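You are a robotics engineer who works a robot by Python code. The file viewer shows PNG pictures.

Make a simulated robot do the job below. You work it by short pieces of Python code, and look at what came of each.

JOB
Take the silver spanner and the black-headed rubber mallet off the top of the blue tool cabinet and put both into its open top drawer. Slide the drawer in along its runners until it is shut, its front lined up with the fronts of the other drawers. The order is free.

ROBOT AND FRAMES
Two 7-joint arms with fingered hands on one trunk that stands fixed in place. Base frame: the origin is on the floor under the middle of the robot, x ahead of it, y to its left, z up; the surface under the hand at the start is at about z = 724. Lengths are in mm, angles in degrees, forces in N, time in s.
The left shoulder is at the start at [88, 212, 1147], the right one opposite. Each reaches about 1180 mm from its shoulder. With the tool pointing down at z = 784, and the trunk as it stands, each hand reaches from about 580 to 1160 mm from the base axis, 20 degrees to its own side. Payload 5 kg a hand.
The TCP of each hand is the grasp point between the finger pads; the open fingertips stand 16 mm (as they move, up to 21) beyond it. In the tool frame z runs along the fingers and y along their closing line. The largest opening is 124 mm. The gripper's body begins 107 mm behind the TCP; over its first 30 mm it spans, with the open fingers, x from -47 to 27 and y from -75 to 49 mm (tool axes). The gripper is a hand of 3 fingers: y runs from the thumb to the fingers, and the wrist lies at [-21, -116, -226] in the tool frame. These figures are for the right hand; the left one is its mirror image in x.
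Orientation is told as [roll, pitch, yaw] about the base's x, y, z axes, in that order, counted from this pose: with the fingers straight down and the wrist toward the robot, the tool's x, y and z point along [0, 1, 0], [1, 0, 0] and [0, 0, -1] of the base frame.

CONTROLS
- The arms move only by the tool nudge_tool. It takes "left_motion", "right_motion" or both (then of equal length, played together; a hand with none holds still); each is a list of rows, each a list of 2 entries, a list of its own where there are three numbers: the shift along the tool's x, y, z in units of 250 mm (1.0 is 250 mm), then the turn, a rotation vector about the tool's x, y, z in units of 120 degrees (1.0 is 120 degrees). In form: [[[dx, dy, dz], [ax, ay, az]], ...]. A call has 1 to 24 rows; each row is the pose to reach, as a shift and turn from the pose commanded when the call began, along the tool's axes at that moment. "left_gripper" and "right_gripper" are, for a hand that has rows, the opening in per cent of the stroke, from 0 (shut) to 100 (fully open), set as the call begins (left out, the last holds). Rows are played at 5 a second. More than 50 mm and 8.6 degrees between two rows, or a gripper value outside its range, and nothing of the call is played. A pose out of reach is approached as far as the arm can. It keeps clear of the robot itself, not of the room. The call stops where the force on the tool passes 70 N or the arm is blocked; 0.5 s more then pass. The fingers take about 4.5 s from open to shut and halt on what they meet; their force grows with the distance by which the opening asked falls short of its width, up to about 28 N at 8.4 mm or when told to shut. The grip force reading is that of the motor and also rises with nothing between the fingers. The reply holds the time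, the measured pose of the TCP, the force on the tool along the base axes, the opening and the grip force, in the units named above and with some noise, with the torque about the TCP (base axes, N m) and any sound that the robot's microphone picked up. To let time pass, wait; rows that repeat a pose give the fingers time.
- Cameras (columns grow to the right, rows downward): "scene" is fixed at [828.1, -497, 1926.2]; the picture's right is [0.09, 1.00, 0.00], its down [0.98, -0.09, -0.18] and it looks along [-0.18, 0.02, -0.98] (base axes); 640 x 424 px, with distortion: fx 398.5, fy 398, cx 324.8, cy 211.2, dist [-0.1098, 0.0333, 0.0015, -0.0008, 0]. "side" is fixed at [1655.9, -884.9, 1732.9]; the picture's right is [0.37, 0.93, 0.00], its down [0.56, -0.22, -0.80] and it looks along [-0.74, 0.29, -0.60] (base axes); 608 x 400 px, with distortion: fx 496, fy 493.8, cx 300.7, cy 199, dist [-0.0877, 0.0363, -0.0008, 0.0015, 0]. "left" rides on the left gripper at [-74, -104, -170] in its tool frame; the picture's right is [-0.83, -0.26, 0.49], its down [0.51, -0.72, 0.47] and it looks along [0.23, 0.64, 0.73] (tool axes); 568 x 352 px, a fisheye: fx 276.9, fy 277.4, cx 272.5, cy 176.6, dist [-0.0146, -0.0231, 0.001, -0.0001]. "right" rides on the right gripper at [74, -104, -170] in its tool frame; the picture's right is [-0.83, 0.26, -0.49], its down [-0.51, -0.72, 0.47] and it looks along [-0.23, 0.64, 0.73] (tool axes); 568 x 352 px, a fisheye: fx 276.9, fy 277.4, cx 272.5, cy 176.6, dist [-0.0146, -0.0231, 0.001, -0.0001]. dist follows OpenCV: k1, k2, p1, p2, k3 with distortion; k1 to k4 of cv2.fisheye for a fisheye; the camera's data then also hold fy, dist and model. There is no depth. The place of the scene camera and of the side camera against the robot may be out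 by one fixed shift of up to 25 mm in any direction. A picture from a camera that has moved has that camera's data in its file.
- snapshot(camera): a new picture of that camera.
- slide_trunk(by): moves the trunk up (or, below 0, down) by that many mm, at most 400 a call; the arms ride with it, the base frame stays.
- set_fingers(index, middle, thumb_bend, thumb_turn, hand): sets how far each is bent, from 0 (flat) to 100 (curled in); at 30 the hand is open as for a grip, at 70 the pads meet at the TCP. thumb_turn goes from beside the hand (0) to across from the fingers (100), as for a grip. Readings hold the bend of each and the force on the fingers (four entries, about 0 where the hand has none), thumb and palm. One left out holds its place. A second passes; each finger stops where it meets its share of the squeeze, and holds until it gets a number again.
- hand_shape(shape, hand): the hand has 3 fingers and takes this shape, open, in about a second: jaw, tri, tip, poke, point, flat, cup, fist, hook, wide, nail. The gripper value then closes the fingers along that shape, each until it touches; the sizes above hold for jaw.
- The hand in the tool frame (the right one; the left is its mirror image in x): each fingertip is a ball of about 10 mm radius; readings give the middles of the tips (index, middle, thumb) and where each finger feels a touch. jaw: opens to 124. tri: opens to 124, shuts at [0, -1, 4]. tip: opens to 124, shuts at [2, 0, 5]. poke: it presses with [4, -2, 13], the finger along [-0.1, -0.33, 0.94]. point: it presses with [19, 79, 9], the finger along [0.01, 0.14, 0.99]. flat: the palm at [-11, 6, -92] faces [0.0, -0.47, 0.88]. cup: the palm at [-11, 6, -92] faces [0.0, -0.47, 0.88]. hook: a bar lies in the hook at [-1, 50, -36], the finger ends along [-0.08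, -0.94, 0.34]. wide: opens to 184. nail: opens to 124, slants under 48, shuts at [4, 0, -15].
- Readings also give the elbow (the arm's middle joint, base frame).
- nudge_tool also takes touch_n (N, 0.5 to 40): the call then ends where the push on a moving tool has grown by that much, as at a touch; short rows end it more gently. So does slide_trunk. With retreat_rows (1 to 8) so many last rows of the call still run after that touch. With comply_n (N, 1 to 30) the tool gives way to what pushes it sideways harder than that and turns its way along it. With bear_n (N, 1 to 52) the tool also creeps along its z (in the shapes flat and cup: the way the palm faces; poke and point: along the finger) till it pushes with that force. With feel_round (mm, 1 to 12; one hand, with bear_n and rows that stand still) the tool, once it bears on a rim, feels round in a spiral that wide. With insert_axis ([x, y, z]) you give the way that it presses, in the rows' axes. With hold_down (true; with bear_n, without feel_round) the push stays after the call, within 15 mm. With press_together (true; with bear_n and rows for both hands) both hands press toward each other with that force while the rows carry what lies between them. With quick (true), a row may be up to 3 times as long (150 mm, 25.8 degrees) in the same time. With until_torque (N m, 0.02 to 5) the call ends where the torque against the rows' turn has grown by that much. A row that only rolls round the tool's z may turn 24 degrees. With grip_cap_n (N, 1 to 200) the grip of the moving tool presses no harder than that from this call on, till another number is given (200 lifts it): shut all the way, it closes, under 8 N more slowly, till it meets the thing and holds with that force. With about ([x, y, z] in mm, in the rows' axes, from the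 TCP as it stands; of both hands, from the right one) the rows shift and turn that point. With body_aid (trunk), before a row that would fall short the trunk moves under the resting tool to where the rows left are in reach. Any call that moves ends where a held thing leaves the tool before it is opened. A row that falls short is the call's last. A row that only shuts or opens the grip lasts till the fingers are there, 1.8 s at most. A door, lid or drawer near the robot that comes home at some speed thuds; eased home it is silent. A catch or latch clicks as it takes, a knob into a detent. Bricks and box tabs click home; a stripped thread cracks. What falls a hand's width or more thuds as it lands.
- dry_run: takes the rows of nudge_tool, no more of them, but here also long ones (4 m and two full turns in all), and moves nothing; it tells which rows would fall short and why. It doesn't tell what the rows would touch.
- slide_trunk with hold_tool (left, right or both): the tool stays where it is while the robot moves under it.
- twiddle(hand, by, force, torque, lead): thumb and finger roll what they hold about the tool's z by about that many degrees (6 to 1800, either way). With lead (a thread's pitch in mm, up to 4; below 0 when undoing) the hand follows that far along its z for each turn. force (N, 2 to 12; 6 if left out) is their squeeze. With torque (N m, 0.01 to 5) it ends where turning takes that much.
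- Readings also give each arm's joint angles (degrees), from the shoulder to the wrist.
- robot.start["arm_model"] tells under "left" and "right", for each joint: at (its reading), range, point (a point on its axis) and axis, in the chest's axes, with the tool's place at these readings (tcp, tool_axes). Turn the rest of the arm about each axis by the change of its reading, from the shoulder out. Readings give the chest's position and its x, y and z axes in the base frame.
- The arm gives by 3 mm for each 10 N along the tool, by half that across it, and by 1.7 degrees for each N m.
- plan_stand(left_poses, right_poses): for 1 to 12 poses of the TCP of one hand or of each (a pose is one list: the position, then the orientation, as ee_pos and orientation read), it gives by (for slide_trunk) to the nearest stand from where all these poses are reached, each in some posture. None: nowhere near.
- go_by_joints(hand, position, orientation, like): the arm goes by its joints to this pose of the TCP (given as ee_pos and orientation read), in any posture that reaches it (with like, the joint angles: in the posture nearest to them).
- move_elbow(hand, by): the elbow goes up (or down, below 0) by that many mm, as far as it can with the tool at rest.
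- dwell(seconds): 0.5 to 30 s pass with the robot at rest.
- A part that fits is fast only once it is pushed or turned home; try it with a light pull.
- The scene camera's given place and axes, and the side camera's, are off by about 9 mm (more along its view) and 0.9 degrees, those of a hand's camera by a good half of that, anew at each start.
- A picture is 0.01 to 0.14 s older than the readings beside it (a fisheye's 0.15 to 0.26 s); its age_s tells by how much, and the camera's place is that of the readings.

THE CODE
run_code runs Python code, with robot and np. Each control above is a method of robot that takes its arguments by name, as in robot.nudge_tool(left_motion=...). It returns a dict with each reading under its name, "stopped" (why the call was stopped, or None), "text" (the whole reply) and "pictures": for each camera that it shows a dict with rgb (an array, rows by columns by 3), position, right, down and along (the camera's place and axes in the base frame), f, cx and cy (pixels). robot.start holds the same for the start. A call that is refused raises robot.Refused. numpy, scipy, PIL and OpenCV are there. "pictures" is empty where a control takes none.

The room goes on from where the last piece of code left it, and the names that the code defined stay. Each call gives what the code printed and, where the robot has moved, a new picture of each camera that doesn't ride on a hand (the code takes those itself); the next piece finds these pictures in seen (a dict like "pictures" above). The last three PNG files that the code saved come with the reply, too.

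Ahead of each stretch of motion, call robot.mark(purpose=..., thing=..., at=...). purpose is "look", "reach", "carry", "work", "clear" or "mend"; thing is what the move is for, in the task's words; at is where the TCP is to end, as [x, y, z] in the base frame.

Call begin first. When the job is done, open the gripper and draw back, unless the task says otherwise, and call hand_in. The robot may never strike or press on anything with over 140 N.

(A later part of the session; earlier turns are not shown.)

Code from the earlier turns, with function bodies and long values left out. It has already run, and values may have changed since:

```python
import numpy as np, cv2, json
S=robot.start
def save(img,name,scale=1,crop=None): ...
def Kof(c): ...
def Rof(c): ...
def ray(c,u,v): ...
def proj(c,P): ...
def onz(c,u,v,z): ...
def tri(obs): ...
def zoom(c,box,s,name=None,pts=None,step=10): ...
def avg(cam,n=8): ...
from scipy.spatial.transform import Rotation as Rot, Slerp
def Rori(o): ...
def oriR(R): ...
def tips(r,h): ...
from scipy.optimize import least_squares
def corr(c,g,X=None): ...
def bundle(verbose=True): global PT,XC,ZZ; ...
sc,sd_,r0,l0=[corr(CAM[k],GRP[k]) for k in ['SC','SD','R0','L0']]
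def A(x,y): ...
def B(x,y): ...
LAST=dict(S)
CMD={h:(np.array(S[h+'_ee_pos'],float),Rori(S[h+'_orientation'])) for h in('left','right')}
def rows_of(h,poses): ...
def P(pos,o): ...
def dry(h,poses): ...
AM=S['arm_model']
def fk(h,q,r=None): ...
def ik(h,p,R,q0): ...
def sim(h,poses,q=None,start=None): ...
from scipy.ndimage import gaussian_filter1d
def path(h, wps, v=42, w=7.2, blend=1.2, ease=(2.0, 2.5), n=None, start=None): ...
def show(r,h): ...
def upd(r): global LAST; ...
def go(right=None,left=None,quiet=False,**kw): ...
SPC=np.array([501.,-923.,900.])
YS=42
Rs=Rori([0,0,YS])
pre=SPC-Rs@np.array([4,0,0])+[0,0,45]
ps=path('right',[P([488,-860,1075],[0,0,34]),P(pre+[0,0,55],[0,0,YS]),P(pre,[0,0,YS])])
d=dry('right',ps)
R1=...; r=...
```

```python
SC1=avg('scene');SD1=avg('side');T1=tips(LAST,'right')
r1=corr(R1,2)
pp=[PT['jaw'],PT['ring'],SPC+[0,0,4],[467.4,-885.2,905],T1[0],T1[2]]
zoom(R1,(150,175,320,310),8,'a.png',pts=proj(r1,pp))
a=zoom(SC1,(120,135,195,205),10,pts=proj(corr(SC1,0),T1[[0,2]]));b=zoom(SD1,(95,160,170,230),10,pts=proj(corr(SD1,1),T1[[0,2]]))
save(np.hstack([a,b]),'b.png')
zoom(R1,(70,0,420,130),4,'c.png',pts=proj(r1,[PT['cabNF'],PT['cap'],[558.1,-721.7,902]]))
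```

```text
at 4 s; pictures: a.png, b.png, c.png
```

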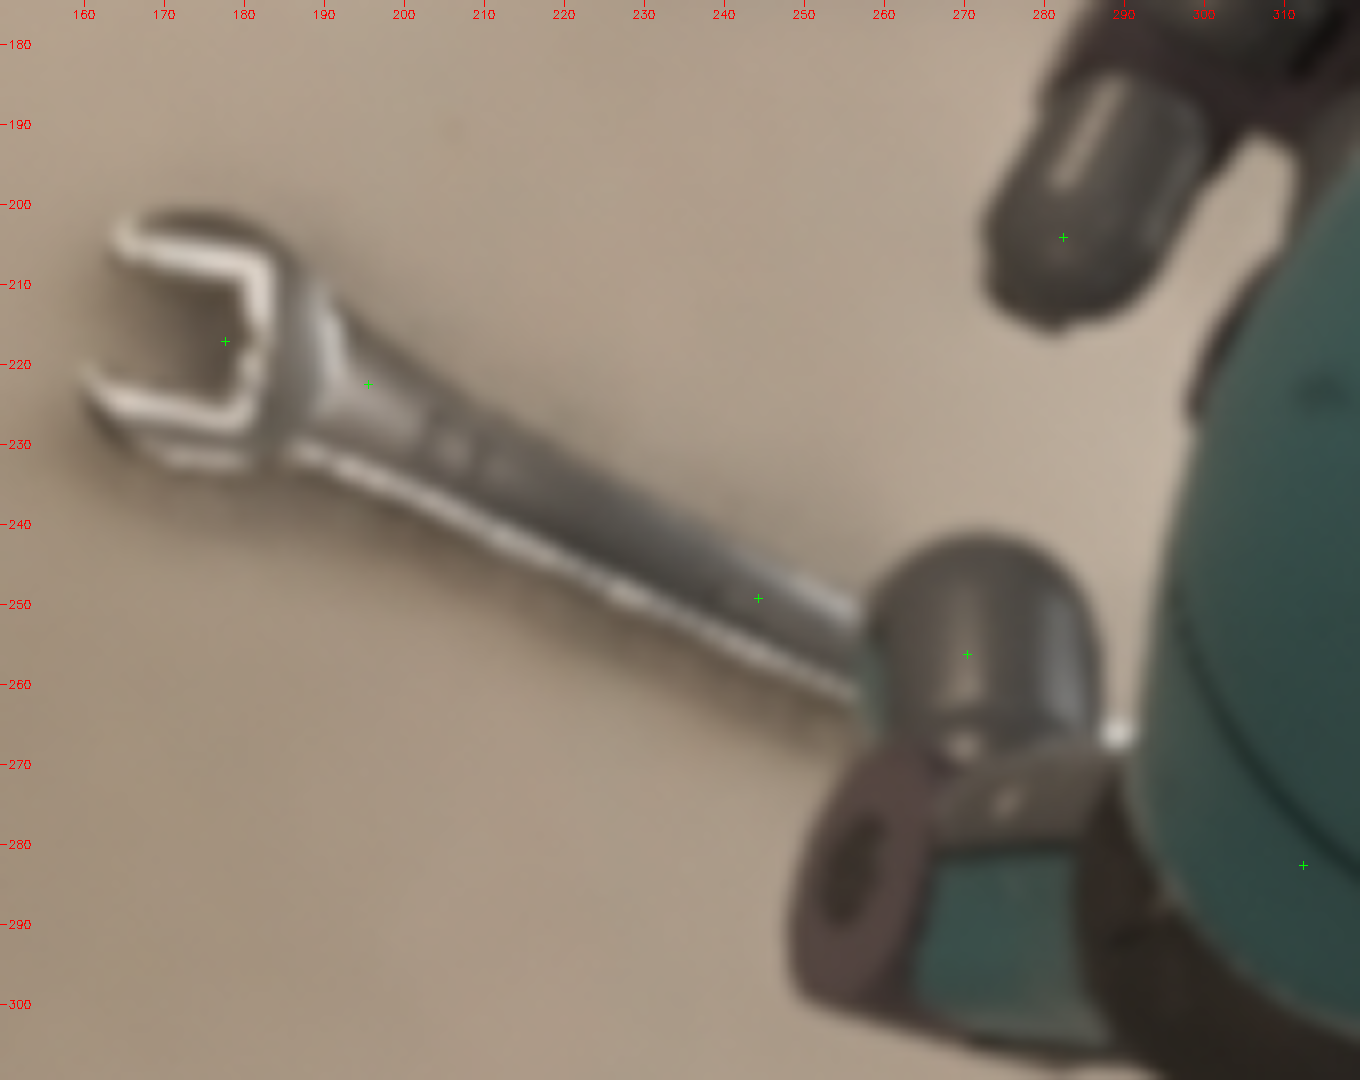

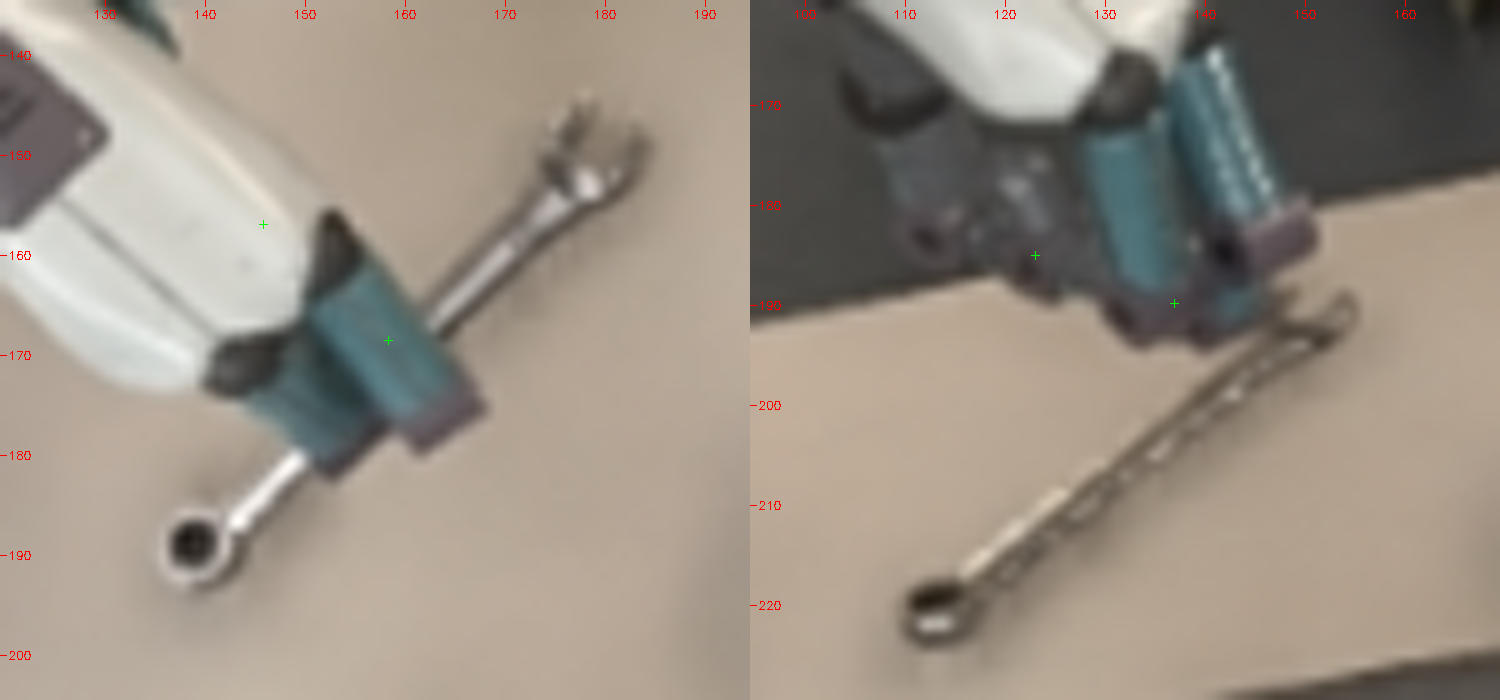

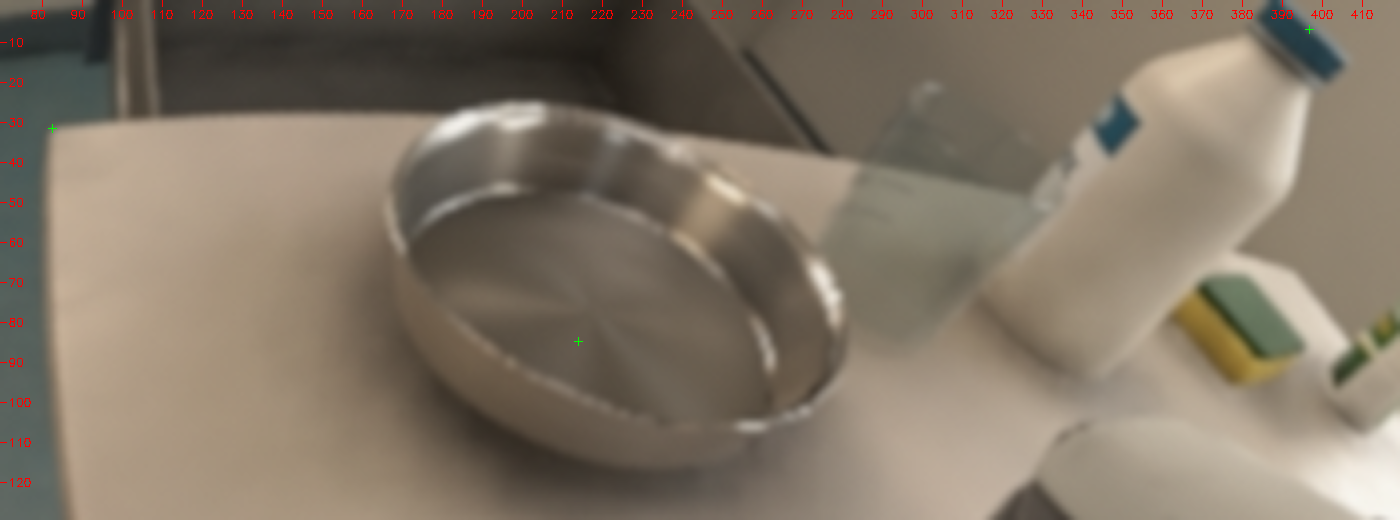

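```python
c1=onz(r1,244,250.3,903.5);c2=onz(r1,205,231,903.5);print(c1,c2,np.degrees(np.arctan2(*(c1-c2)[[1,0]])))
ax=np.array([np.cos(np.radians(YS)),np.sin(np.radians(YS)),0])
G=SPC+ax*((c1-SPC)@ax);print(G)
g=G-Rs@np.array([4,-0.4,0]);g[2]=901
err=np.array(LAST['right_ee_pos'])-CMD['right'][0];g[:2]-=err[:2]
r=go(right=path('right',[(g,Rs)],v=20,ease=(1,2)))
hold=lambda h,n:[CMD[h]]*n
r=go(right=hold('right',3),bear_n=3)
```

```text
[ 500.57068262 -923.79044062  903.5       ] [ 473.19161252 -894.77342484  903.5       ] -46.66360836943182
[ 500.36984811 -923.56739131  900.        ]
t 5.6 stopped: None
   right ee_pos [502.3, -926.5, 901.4]
   right orientation [-0.2, -0.1, 42.1]
   right force [0.2, 0.5, -0.4]
   right ft_torque [0.02, -0.02, -0.03]
   right grip_width 26.2
   right finger_force 0.1
   right finger forces [0.0, 0.0, 0.1, 0.0, 0.1, 0.1]
   right fingertips [[5.0, 22.9, -14.6], [-13.8, -3.9, -57.0], [3.0, -23.8, -16.6]]
   right joint angles [0.2, 93.7, 21.3, 44.8, 137.7, -83.0, -90.7]
   right elbow [141.9, -689.3, 1167.3]
  + right joints allow a turn about the tool's z of [250.0, -30.0]
   chest [71.4, 0.4, 1157.9]
t 6.5 stopped: None
   right ee_pos [502.3, -927.1, 898.1]
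   right orientation [-0.2, 0.0, 42.1]
   right force [-0.4, 1.1, 0.7]
   right ft_torque [-0.02, 0.02, 0.0]
   right grip_width 26.2
   right finger_force 0.1
   right finger forces [0.0, 0.0, 0.0, 0.1, 0.0, 0.1]
   right fingertips [[5.0, 22.9, -14.6], [-13.8, -3.9, -57.0], [3.0, -23.8, -16.6]]
   right joint angles [-0.5, 93.8, 21.2, 44.7, 138.4, -82.6, -91.0]
   right elbow [141.9, -689.3, 1167.3]
  + left_mean force [0.15, 0.09, 0.15]
  + right_mean force [0.13, 0.15, 0.05]
  + right joints allow a turn about the tool's z of [0.0, -30.0]
   chest [71.5, 0.5, 1157.9]
at 7 s; pictures: scene, side
```

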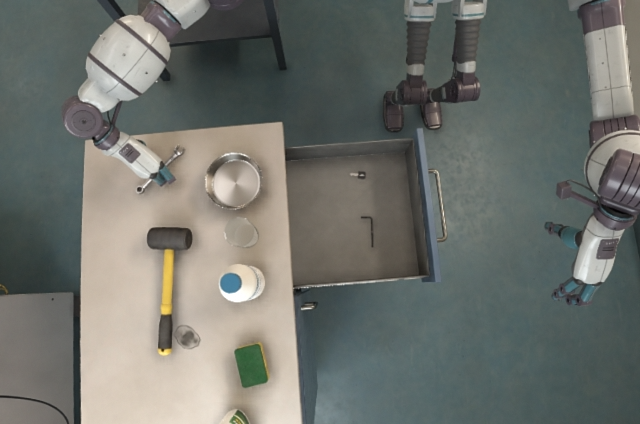

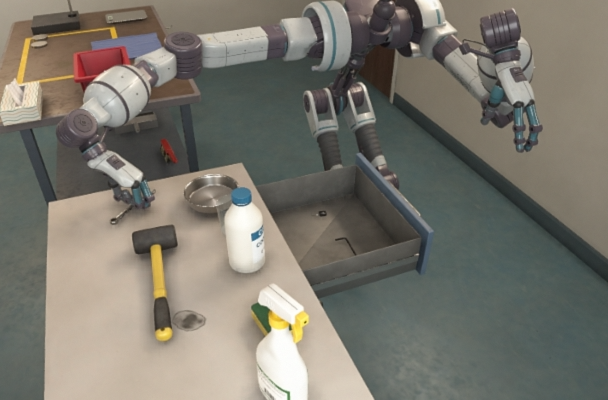

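```python
r=go(right=hold('right',5),bear_n=3)
R2=avg('right',4);zoom(R2,(150,140,350,310),6,'a.png')
```

```text
t 7.7 stopped: None
   right ee_pos [502.5, -925.6, 894.9]
   right orientation [-0.1, -0.2, 42.1]
   right force [1.1, -1.6, 3.2]
   right ft_torque [0.07, -0.01, -0.02]
   right grip_width 25.7
   right finger_force 0.1
   right finger forces [3.1, 0.0, 0.0, 0.0, 0.0, 0.1]
   right fingertips [[4.8, 22.7, -15.0], [-13.8, -3.9, -57.0], [3.0, -23.8, -16.6]]
   right joint angles [-1.3, 94.0, 21.0, 44.5, 139.5, -82.2, -91.5]
   right elbow [140.6, -685.7, 1167.1]
  + left_mean force [0.17, -0.25, 0.11]
  + right_mean force [0.29, -0.22, 1.17]
  + right_touch [[9.9, 17.4, -5.4], None, None]
  + right joints allow a turn about the tool's z of [0.0, -30.0]
   chest [71.5, 0.8, 1157.9]
at 8 s; pictures: scene, side, a.png
```

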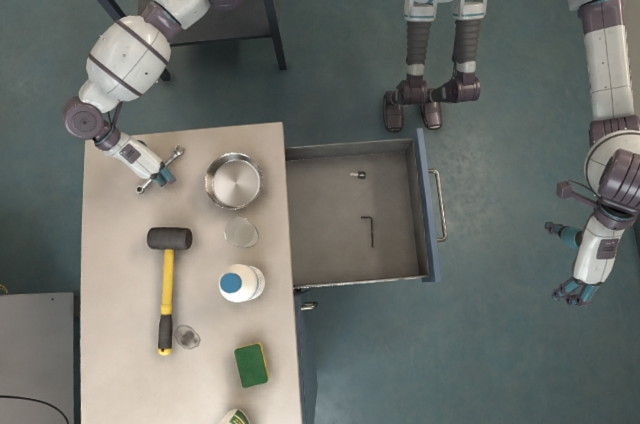

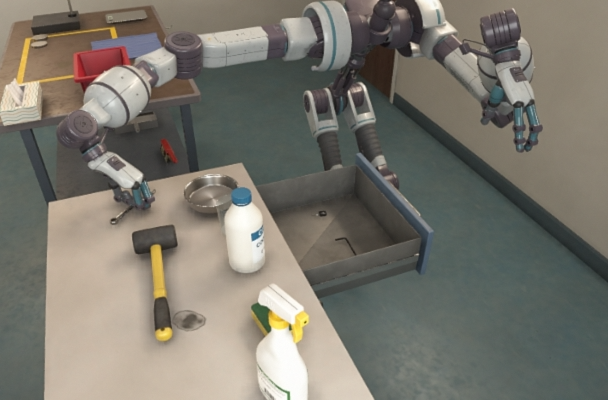

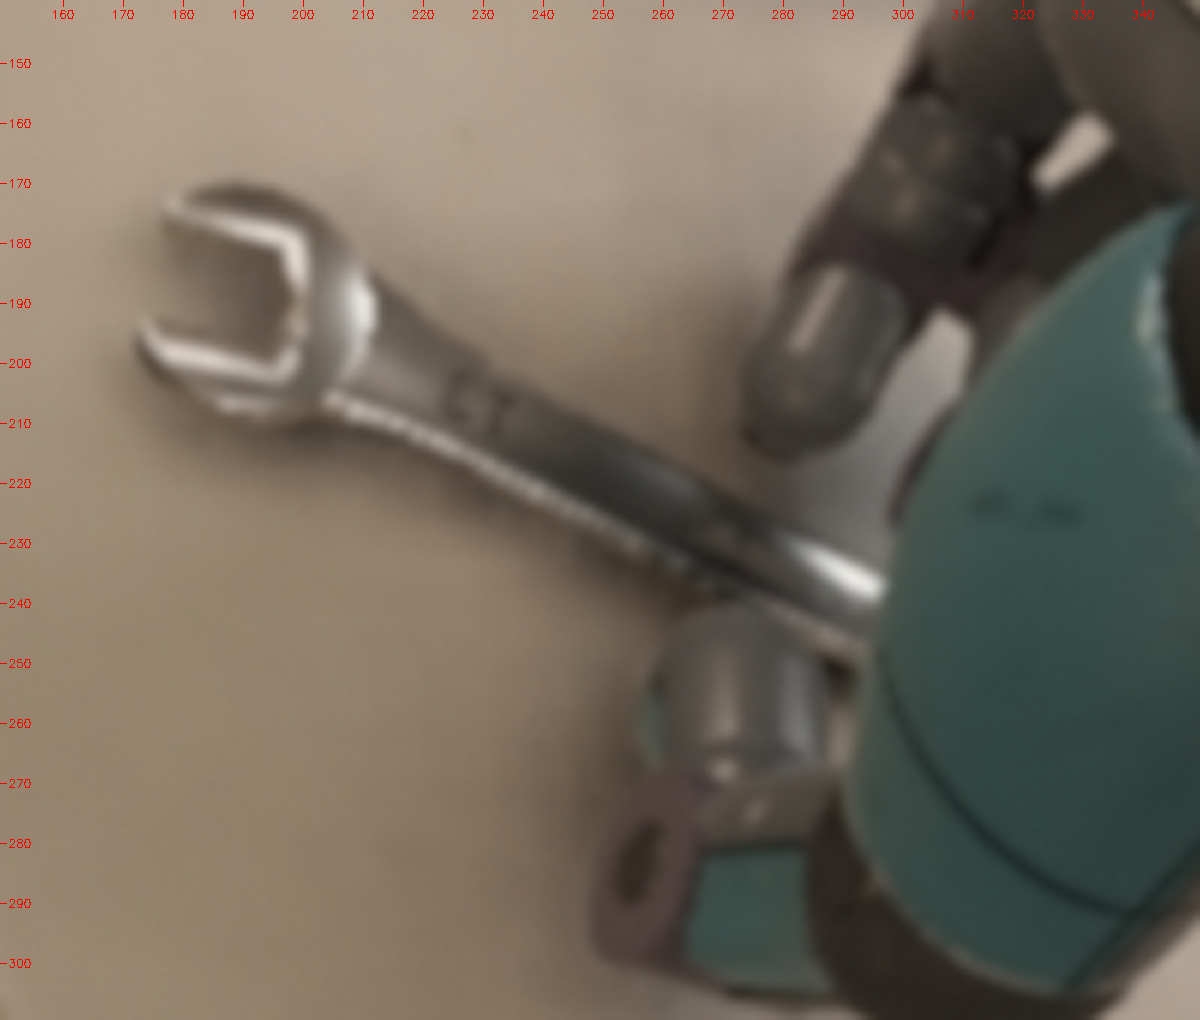

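```python
r=go(right=hold('right',3),right_gripper=0,grip_cap_n=6,bear_n=3)
R2=avg('right',4);zoom(R2,(150,140,350,310),6,'a.png')
```

```text
t 9.6 stopped: None
   right ee_pos [502.2, -925.7, 894.9]
   right orientation [-0.1, -0.1, 42.2]
   right force [1.3, 0.0, 4.1]
   right ft_torque [0.01, 0.0, -0.02]
   right grip_width 7.1
   right finger_force 5.1
   right finger forces [5.0, 0.1, 0.0, 0.1, 4.2, 0.0]
   right fingertips [[6.0, 11.8, -14.1], [-13.0, -3.6, -65.1], [3.1, -16.0, -17.0]]
   right joint angles [-1.3, 94.0, 21.0, 44.6, 139.2, -82.2, -91.4]
   right elbow [141.7, -687.9, 1168.9]
  + left_mean force [0.03, -0.11, -0.36]
  + right_mean force [0.86, 0.44, 3.5]
  + right_touch [[6.4, 5.8, -10.0], None, [3.2, -9.4, -10.9]]
  + right joints allow a turn about the tool's z of [0.0, -30.0]
   chest [71.4, 0.9, 1157.9]
at 10 s; pictures: scene, side, a.png
```

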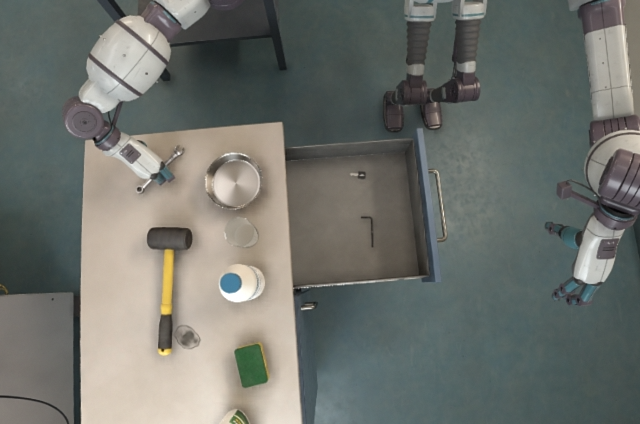

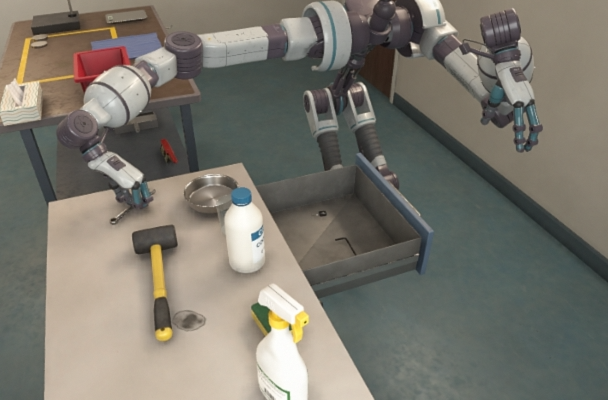

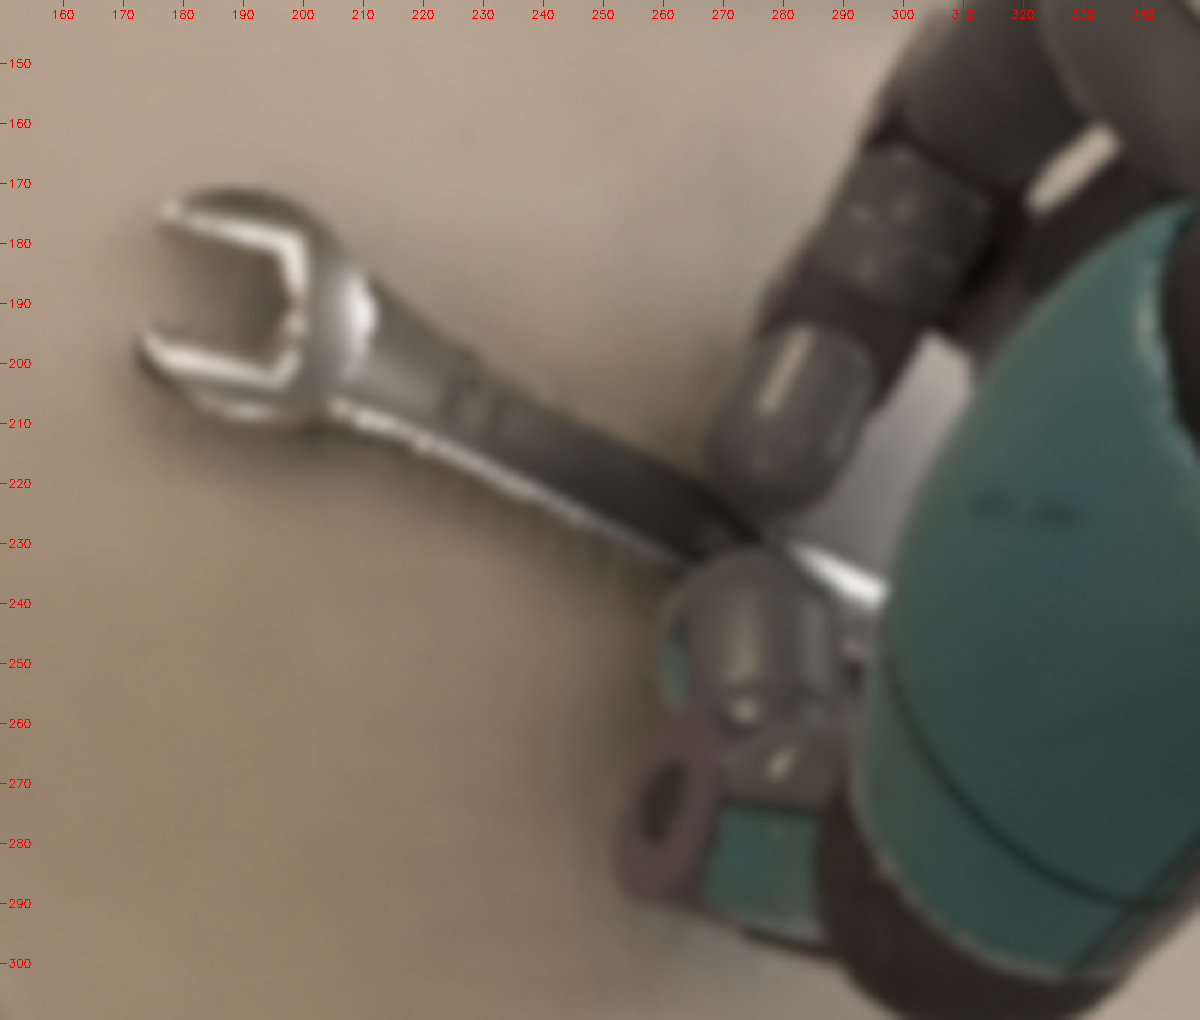

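```python
robot.mark(purpose='carry',thing='silver spanner',at=[588.,-340.,720.])
p0,Rc=CMD['right']
r=go(right=[(p0+[0,0,z],Rc) for z in (4,12,20,28,36)])
R3=avg('right',4);zoom(R3,(150,140,350,310),6,'a.png')
SD2=avg('side',4);SC2=avg('scene',4)
a=zoom(SC2,(120,135,195,205),10);b=zoom(SD2,(95,160,170,230),10);save(np.hstack([a,b]),'b.png')
```

```text
t 11.1 stopped: None
   right ee_pos [503.3, -927.1, 929.9]
   right orientation [-0.1, -0.1, 42.2]
   right force [0.9, -0.2, -1.3]
   right ft_torque [0.0, 0.04, -0.02]
   right grip_width 4.0
   right finger_force 5.8
   right finger forces [6.6, 0.0, 0.1, 0.0, 5.8, 0.0]
   right fingertips [[6.4, 11.3, -14.9], [-13.2, -3.0, -69.8], [3.2, -15.9, -15.4]]
   right joint angles [4.4, 93.4, 22.5, 44.8, 133.6, -85.8, -88.2]
   right elbow [139.5, -687.0, 1169.0]
  + right_touch [[5.0, 3.3, -9.4], None, [3.4, -10.1, -5.6]]
  + right joints allow a turn about the tool's z of [250.0, -30.0]
   chest [71.5, 0.4, 1157.8]
at 11 s; pictures: scene, side, a.png, b.png
```

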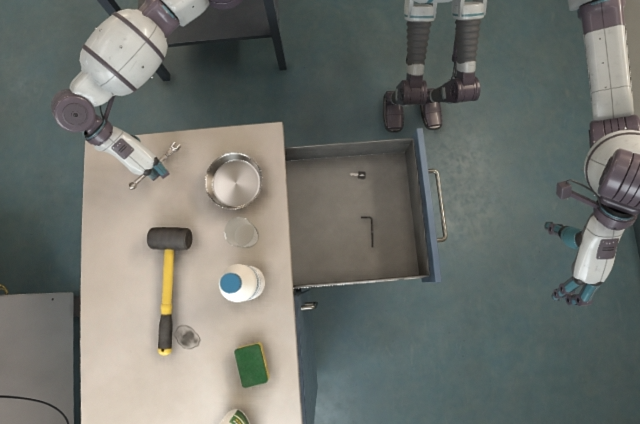

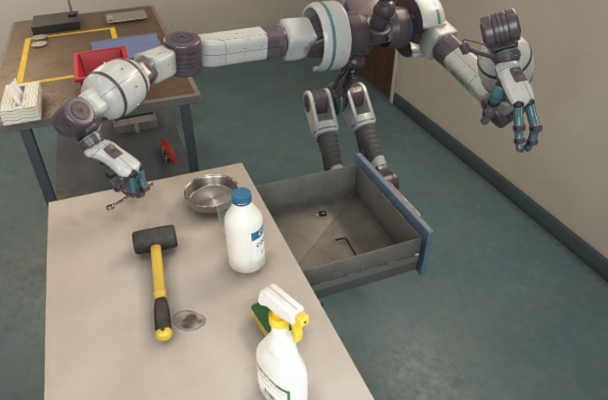

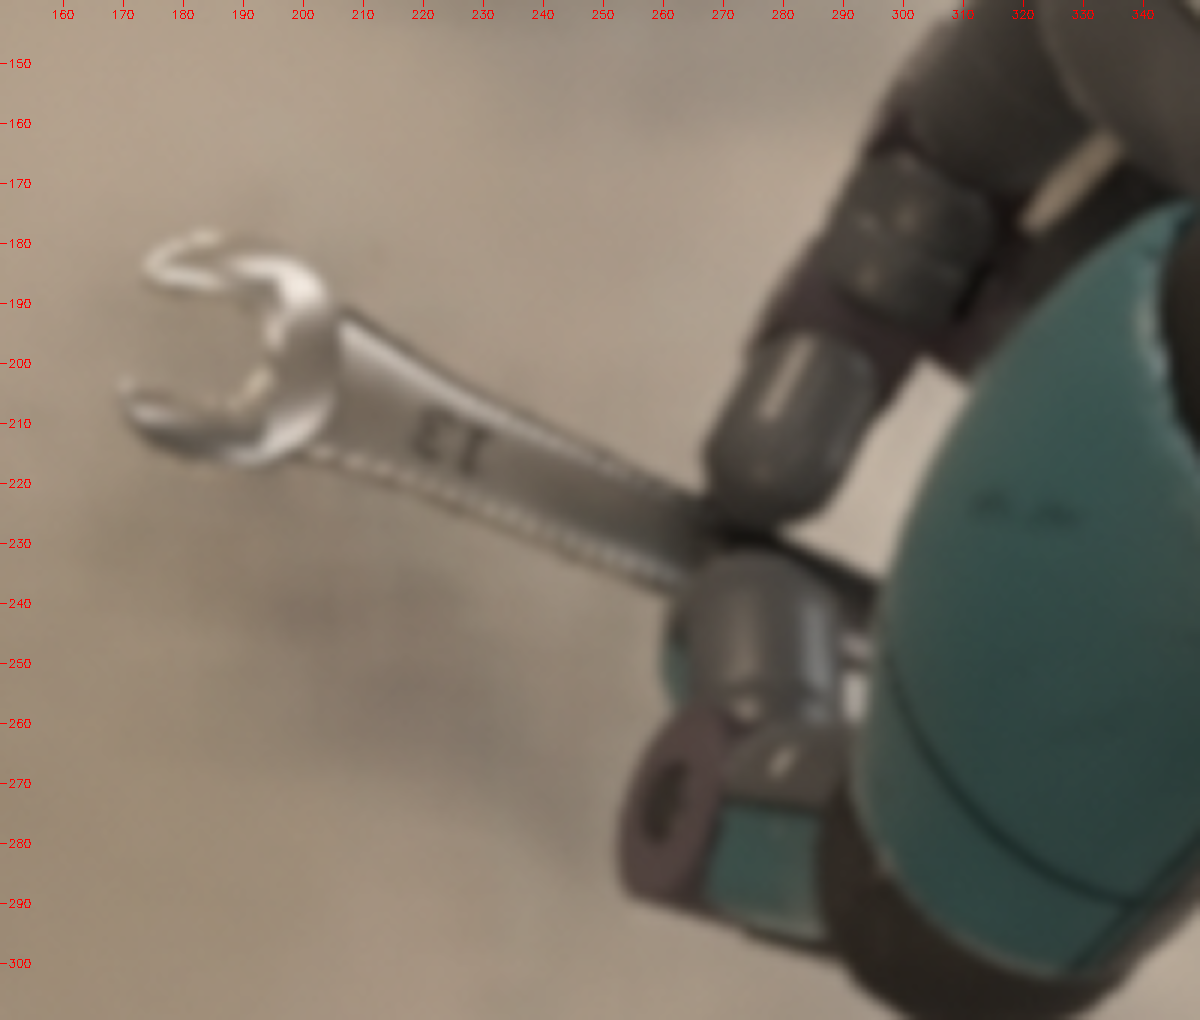

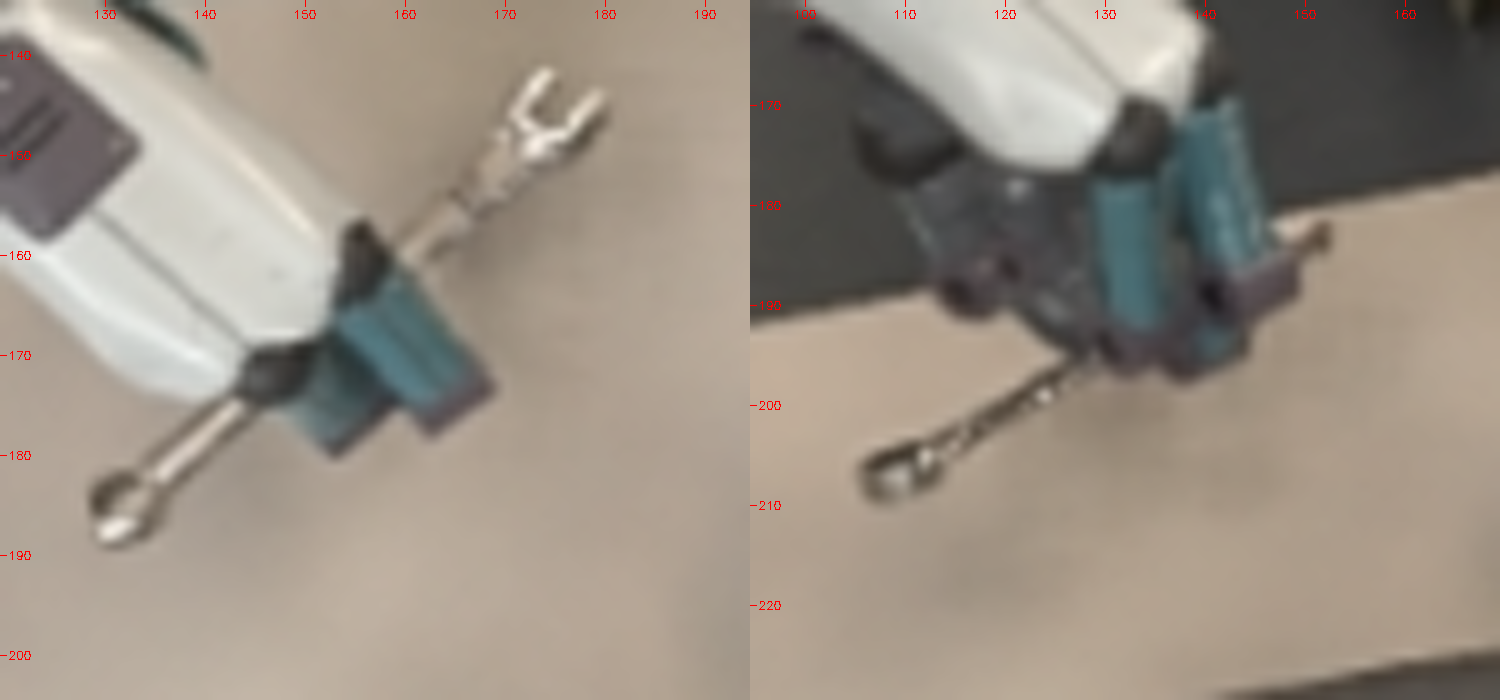

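```python
p0,Rc=CMD['right']
ps=path('right',[P([505,-915,1000],[0,0,41]),P([535,-720,1020],[0,0,26]),P([570,-470,1000],[0,0,7]),P([589,-334,900],[0,0,0]),P([589,-334,790],[0,0,0])],v=40,blend=1.2,ease=(3.5,3.5))
print(len(ps),[p.round().tolist() for p,_ in ps])
d=dry('right',ps);print(d['text'])
sim('right',ps[5::6])
if 'every row is in reach' in d and len(ps)<=24:
    r=go(right=ps)
    R4=avg('right',4);save(R4['rgb'],'a.png',2.5)
```

```text
24 [[503.0, -924.0, 936.0], [503.0, -919.0, 950.0], [505.0, -909.0, 971.0], [509.0, -888.0, 991.0], [514.0, -857.0, 1003.0], [520.0, -821.0, 1009.0], [525.0, -782.0, 1013.0], [531.0, -744.0, 1016.0], [537.0, -705.0, 1017.0], [542.0, -666.0, 1015.0], [548.0, -628.0, 1013.0], [553.0, -589.0, 1009.0], [559.0, -550.0, 1006.0], [564.0, -513.0, 1001.0], [569.0, -476.0, 991.0], [574.0, -442.0, 975.0], [578.0, -410.0, 955.0], [582.0, -381.0, 931.0], [586.0, -357.0, 904.0], [588.0, -342.0, 873.0], [589.0, -336.0, 838.0], [589.0, -334.0, 812.0], [589.0, -334.0, 795.0], [589.0, -334.0, 790.0]]
every row is in reach
right fingertips at the last pose, as now bent (base frame): [[602.0, -329.0, 802.0], [589.0, -348.0, 858.0], [576.0, -332.0, 804.0]]
[ 520. -821. 1009.] [-0. -0. 34.] q [  9.  79.  51.  74. 103. -92. -54.] e 0.0 elb [  82. -686. 1077.] fa [ 187. -777. 1120.] wr [ 435. -903. 1235.]
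[ 553. -589. 1009.] [ 0.  0. 16.] q [  7.  72.  52. 113.  87. -81.  -5.] e 0.0 elb [  56. -676. 1031.] fa [ 187. -689. 1094.] wr [ 448. -642. 1235.]
[ 582. -381.  931.] [0. 0. 2.] q [ -0.  91.  35. 134.  65. -64.  48.] e 0.0 elb [ 127. -690. 1151.] fa [ 253. -617. 1154.] wr [ 468. -407. 1157.]
[ 589. -334.  790.] [0. 0. 0.] q [-22. 105.  31. 133.  38. -51.  78.] e 0.0 elb [ 221. -669. 1201.] fa [ 321. -584. 1137.] wr [ 473. -355. 1016.]
t 16.4 stopped: None
   right ee_pos [591.2, -334.5, 788.3]
   right orientation [-0.2, 0.4, 0.0]
   right force [0.0, -0.5, -1.5]
   right ft_torque [-0.01, -0.01, 0.0]
   right grip_width 2.5
   right finger_force 6.2
   right finger forces [6.2, 0.0, 0.0, 0.0, 5.6, 0.0]
   right fingertips [[6.2, 9.5, -13.9], [-12.7, -2.7, -71.1], [2.7, -15.5, -14.6]]
   right joint angles [-17.4, 108.7, 24.0, 132.7, 37.2, -48.4, 82.2]
   right elbow [237.5, -659.0, 1229.4]
  + right_touch [[4.5, 2.7, -9.8], None, [-0.7, -9.0, -4.5]]
  + right joints allow a turn about the tool's z of [100.0, -360.0]
   chest [70.0, 0.5, 1158.8]
at 16 s; pictures: scene, side, a.png
```

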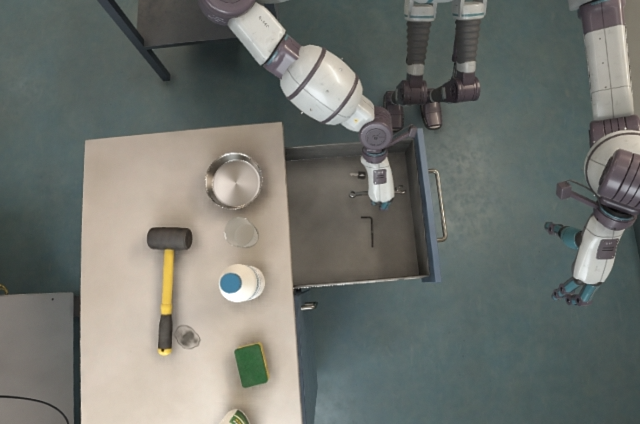

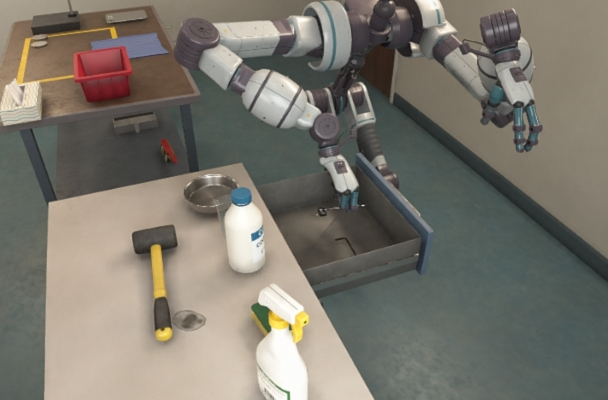

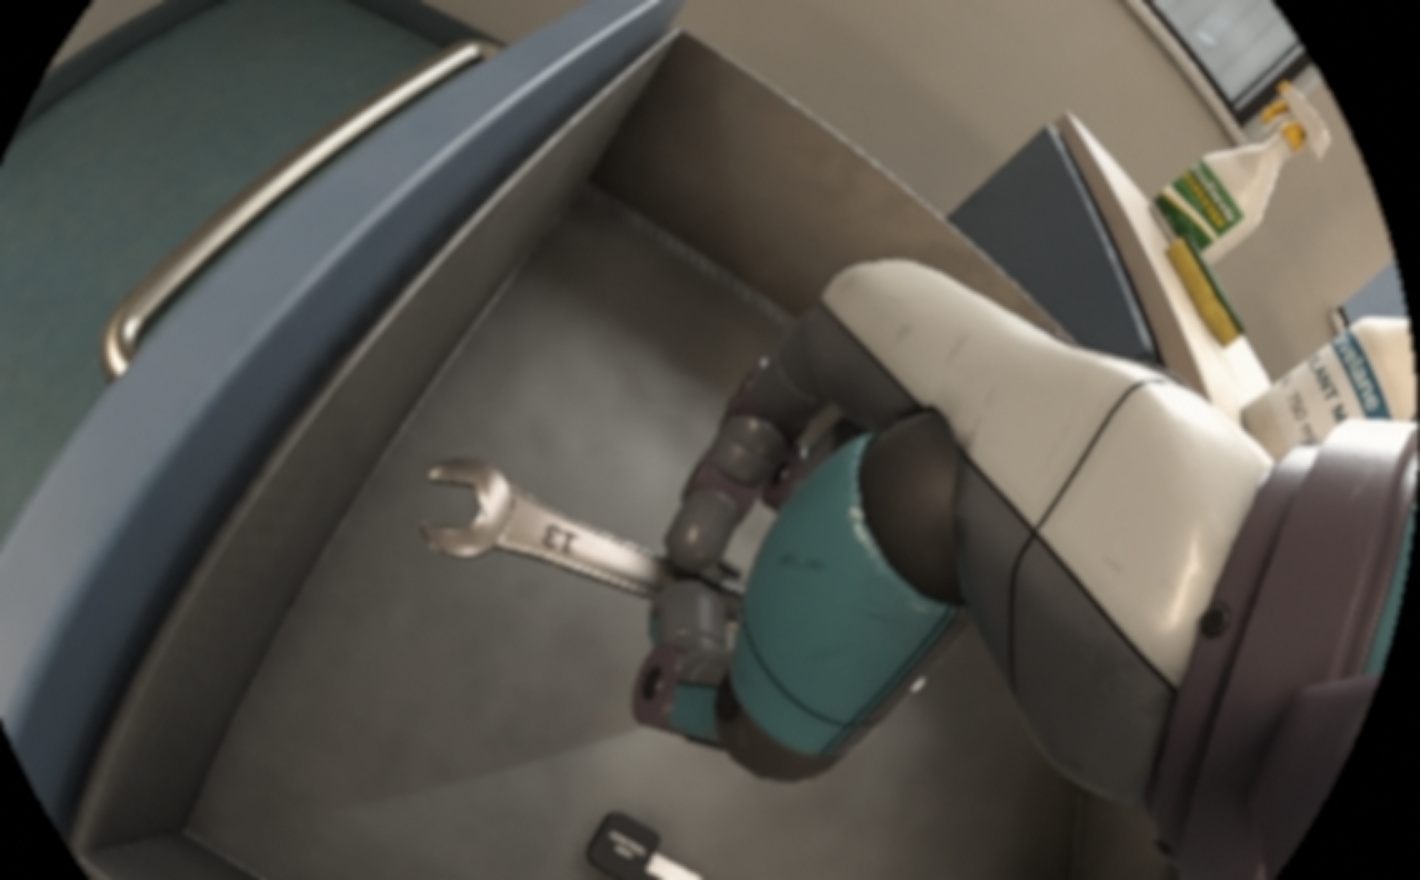

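```python
p0,Rc=CMD['right']
r=go(right=path('right',[(np.array([589,-335,738.]),Rc)],v=22,ease=(1.5,1.5)),quiet=True)
print(r['stopped'],r['right_ee_pos'],r['right_force'],r['right_grip_width'])
if not r['stopped']:
    r=go(right=[(np.array([589,-335,z]),Rc) for z in (734,730,727,724,721,718,716)],touch_n=2.5)
R5=avg('right',4);save(R5['rgb'],'a.png',2.5)
```

```text
None [590.9, -336.7, 737.7] [0.0, -0.5, -0.3] 2.5
t 19.2 stopped: stopped in row 6 (right hand): the force on the tool changed by as much as was asked; the commanded pose now lies on the row's line, as far along as the tool got
   right ee_pos [590.6, -336.6, 721.3]
   right orientation [-0.2, 0.4, 0.0]
   right force [-0.2, -0.8, -0.2]
   right ft_torque [0.01, -0.03, 0.01]
   right grip_width 3.5
   right finger_force 6.1
   right finger forces [7.0, 0.0, 0.0, 0.1, 5.5, 0.0]
   right fingertips [[6.4, 12.1, -13.6], [-12.7, -2.7, -71.1], [3.3, -14.4, -15.7]]
   right joint angles [-29.4, 111.4, 26.9, 129.2, 26.2, -45.9, 91.0]
   right elbow [270.1, -651.3, 1209.3]
  + right_touch [[4.5, 4.6, -7.6], None, [2.6, -8.1, -6.2]]
  + right joints allow a turn about the tool's z of [100.0, -360.0]
  + stopped in row 6 (right hand) the force on the tool changed by as much as was asked; the commanded pose now lies on the row's line, as far along as the tool got
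   chest [70.3, 0.6, 1158.7]
at 19 s; pictures: scene, side, a.png
```

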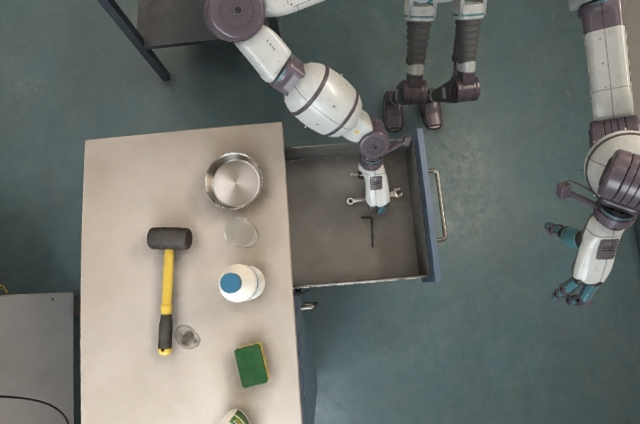

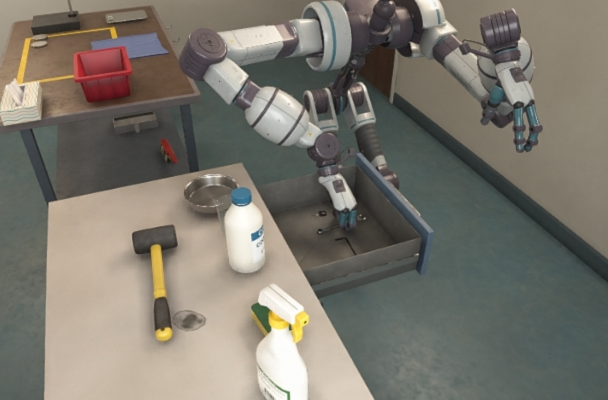

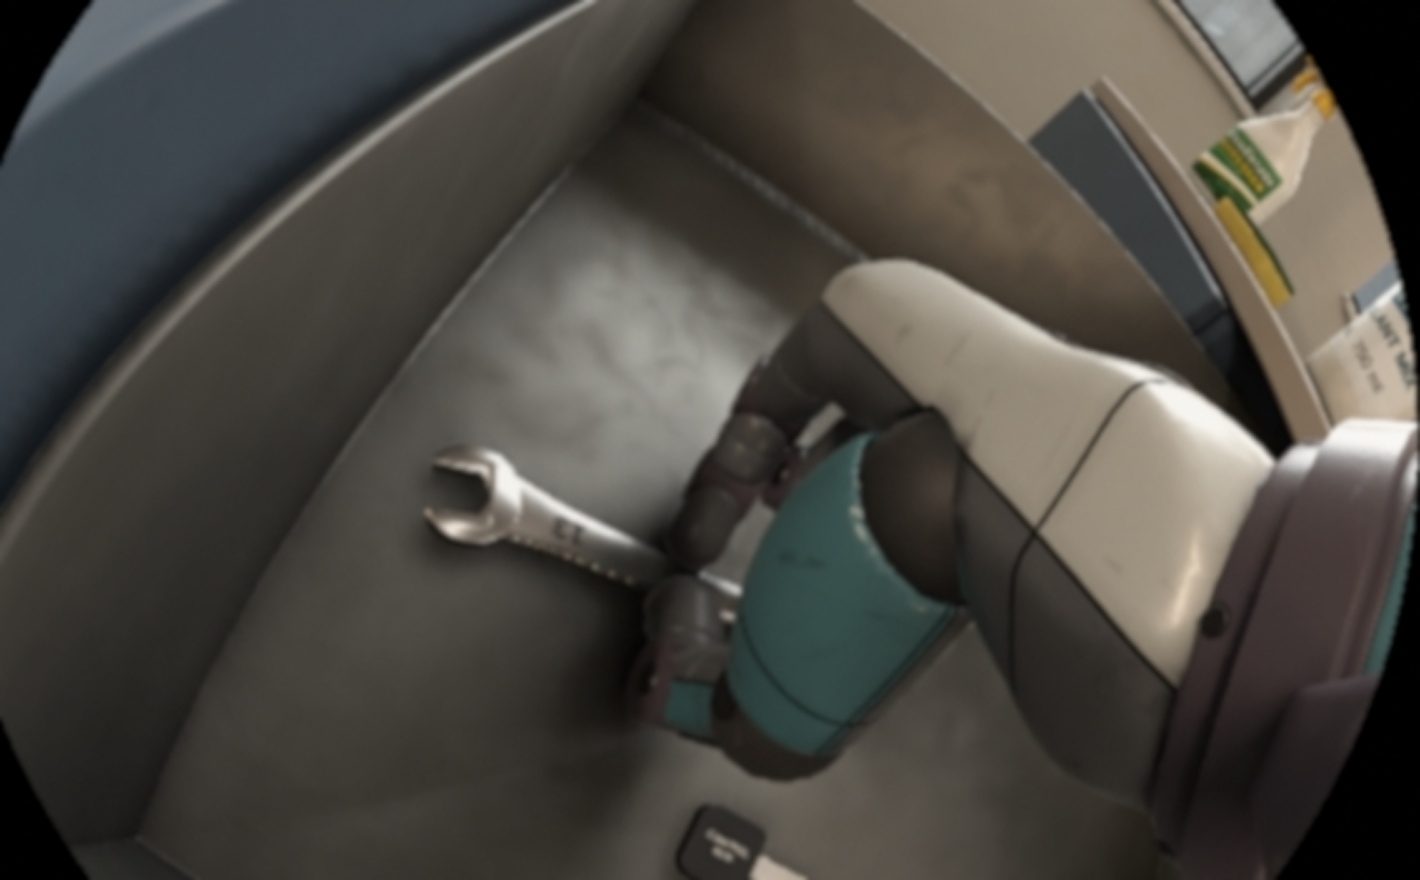

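```python
robot.mark(purpose='clear',thing='silver spanner',at=[590.,-336.,722.])
p0,Rc=CMD['right']
r=go(right=[(p0,Rc)],right_gripper=22,quiet=True);print(r['clock'],r['right_grip_width'],r['right_finger forces'],r['right_force'],r['stopped'])
HC=np.array([694,-892.4,928.5]);HE=np.array([984,-918.9,913]);ud=(HE-HC)/np.linalg.norm(HE-HC)
YM=np.degrees(np.arctan2(ud[1],ud[0]))-90;GM=HC+62*ud;print(YM,GM)
if r['right_grip_width']>20:
    ps=path('right',[P([590,-338,860],[0,0,-4]),P([570,-510,1030],[0,0,-30]),P([590,-780,1060],[0,0,-64]),P([GM[0]-12,GM[1]+6,1040],[0,0,YM]),P([GM[0],GM[1],1000],[0,0,YM])],v=45,w=7.8,blend=1.1)
    print(len(ps),[p.round().tolist() for p,_ in ps])
    d=dry('right',ps);print(d['text'])
    if 'every row is in reach' in d and len(ps)<=24:
        robot.mark(purpose='reach',thing='black-headed rubber mallet',at=[float(x) for x in GM.round()])
        r=go(right=ps,grip_cap_n=200)
        if not r['stopped']:
            r=upd(robot.hand_shape(shape='jaw',hand='right'));show(r,'right')
        R6=avg('right',6);save(R6['rgb'],'a.png',2.5)
```

```text
20.8 28.1 [0.0, 0.0, 0.0, 0.0, 0.0, 0.1] [0.3, 0.2, -0.5] None
-95.22114852938546 [ 755.65547927 -898.03403518  925.20462094]
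22 [[591.0, -337.0, 733.0], [590.0, -337.0, 766.0], [590.0, -340.0, 810.0], [589.0, -350.0, 851.0], [586.0, -371.0, 887.0], [583.0, -400.0, 920.0], [579.0, -431.0, 952.0], [576.0, -463.0, 982.0], [573.0, -498.0, 1008.0], [573.0, -536.0, 1026.0], [575.0, -578.0, 1036.0], [578.0, -622.0, 1042.0], [582.0, -666.0, 1047.0], [586.0, -710.0, 1052.0], [595.0, -752.0, 1055.0], [615.0, -787.0, 1055.0], [644.0, -817.0, 1053.0], [678.0, -844.0, 1048.0], [711.0, -868.0, 1038.0], [737.0, -886.0, 1021.0], [751.0, -895.0, 1005.0], [756.0, -898.0, 1000.0]]
every row is in reach
right fingertips at the last pose, as now bent (base frame): [[755.0, -923.0, 1013.0], [740.0, -894.0, 1056.0], [758.0, -875.0, 1015.0]]
t 26.3 stopped: None
   right ee_pos [752.3, -899.6, 997.9]
   right orientation [0.3, 0.3, -95.4]
   right force [0.5, 0.1, 0.1]
   right ft_torque [0.01, -0.02, -0.04]
   right grip_width 28.2
   right finger_force 0.0
   right finger forces [0.0, 0.1, 0.0, 0.0, 0.0, 0.0]
   right fingertips [[4.0, 24.2, -14.0], [-13.0, -4.6, -57.4], [3.6, -23.8, -15.6]]
   right joint angles [-26.0, 122.4, 36.4, 47.4, 83.3, -75.0, 83.1]
   right elbow [337.6, -605.3, 1263.0]
  + right joints allow a turn about the tool's z of [30.0, -100.0]
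   chest [70.1, 0.6, 1159.1]
t 27.2 stopped: None
   right ee_pos [752.3, -899.6, 997.9]
   right orientation [0.3, 0.3, -95.4]
   right force [0.7, -0.9, 0.6]
   right ft_torque [0.03, 0.0, 0.02]
   right grip_width 116.0
   right finger_force 0.0
   right finger forces [0.1, 0.1, 0.0, 0.0, 0.0, 0.0]
   right fingertips [[7.9, 66.8, 5.7], [-16.4, 67.2, 5.8], [2.6, -68.7, 3.3]]
   right joint angles [-26.0, 122.4, 36.4, 47.4, 83.3, -75.0, 83.0]
   right elbow [337.6, -605.3, 1263.0]
   chest [70.1, 0.6, 1159.1]
at 29 s; pictures: scene, side, a.png
```

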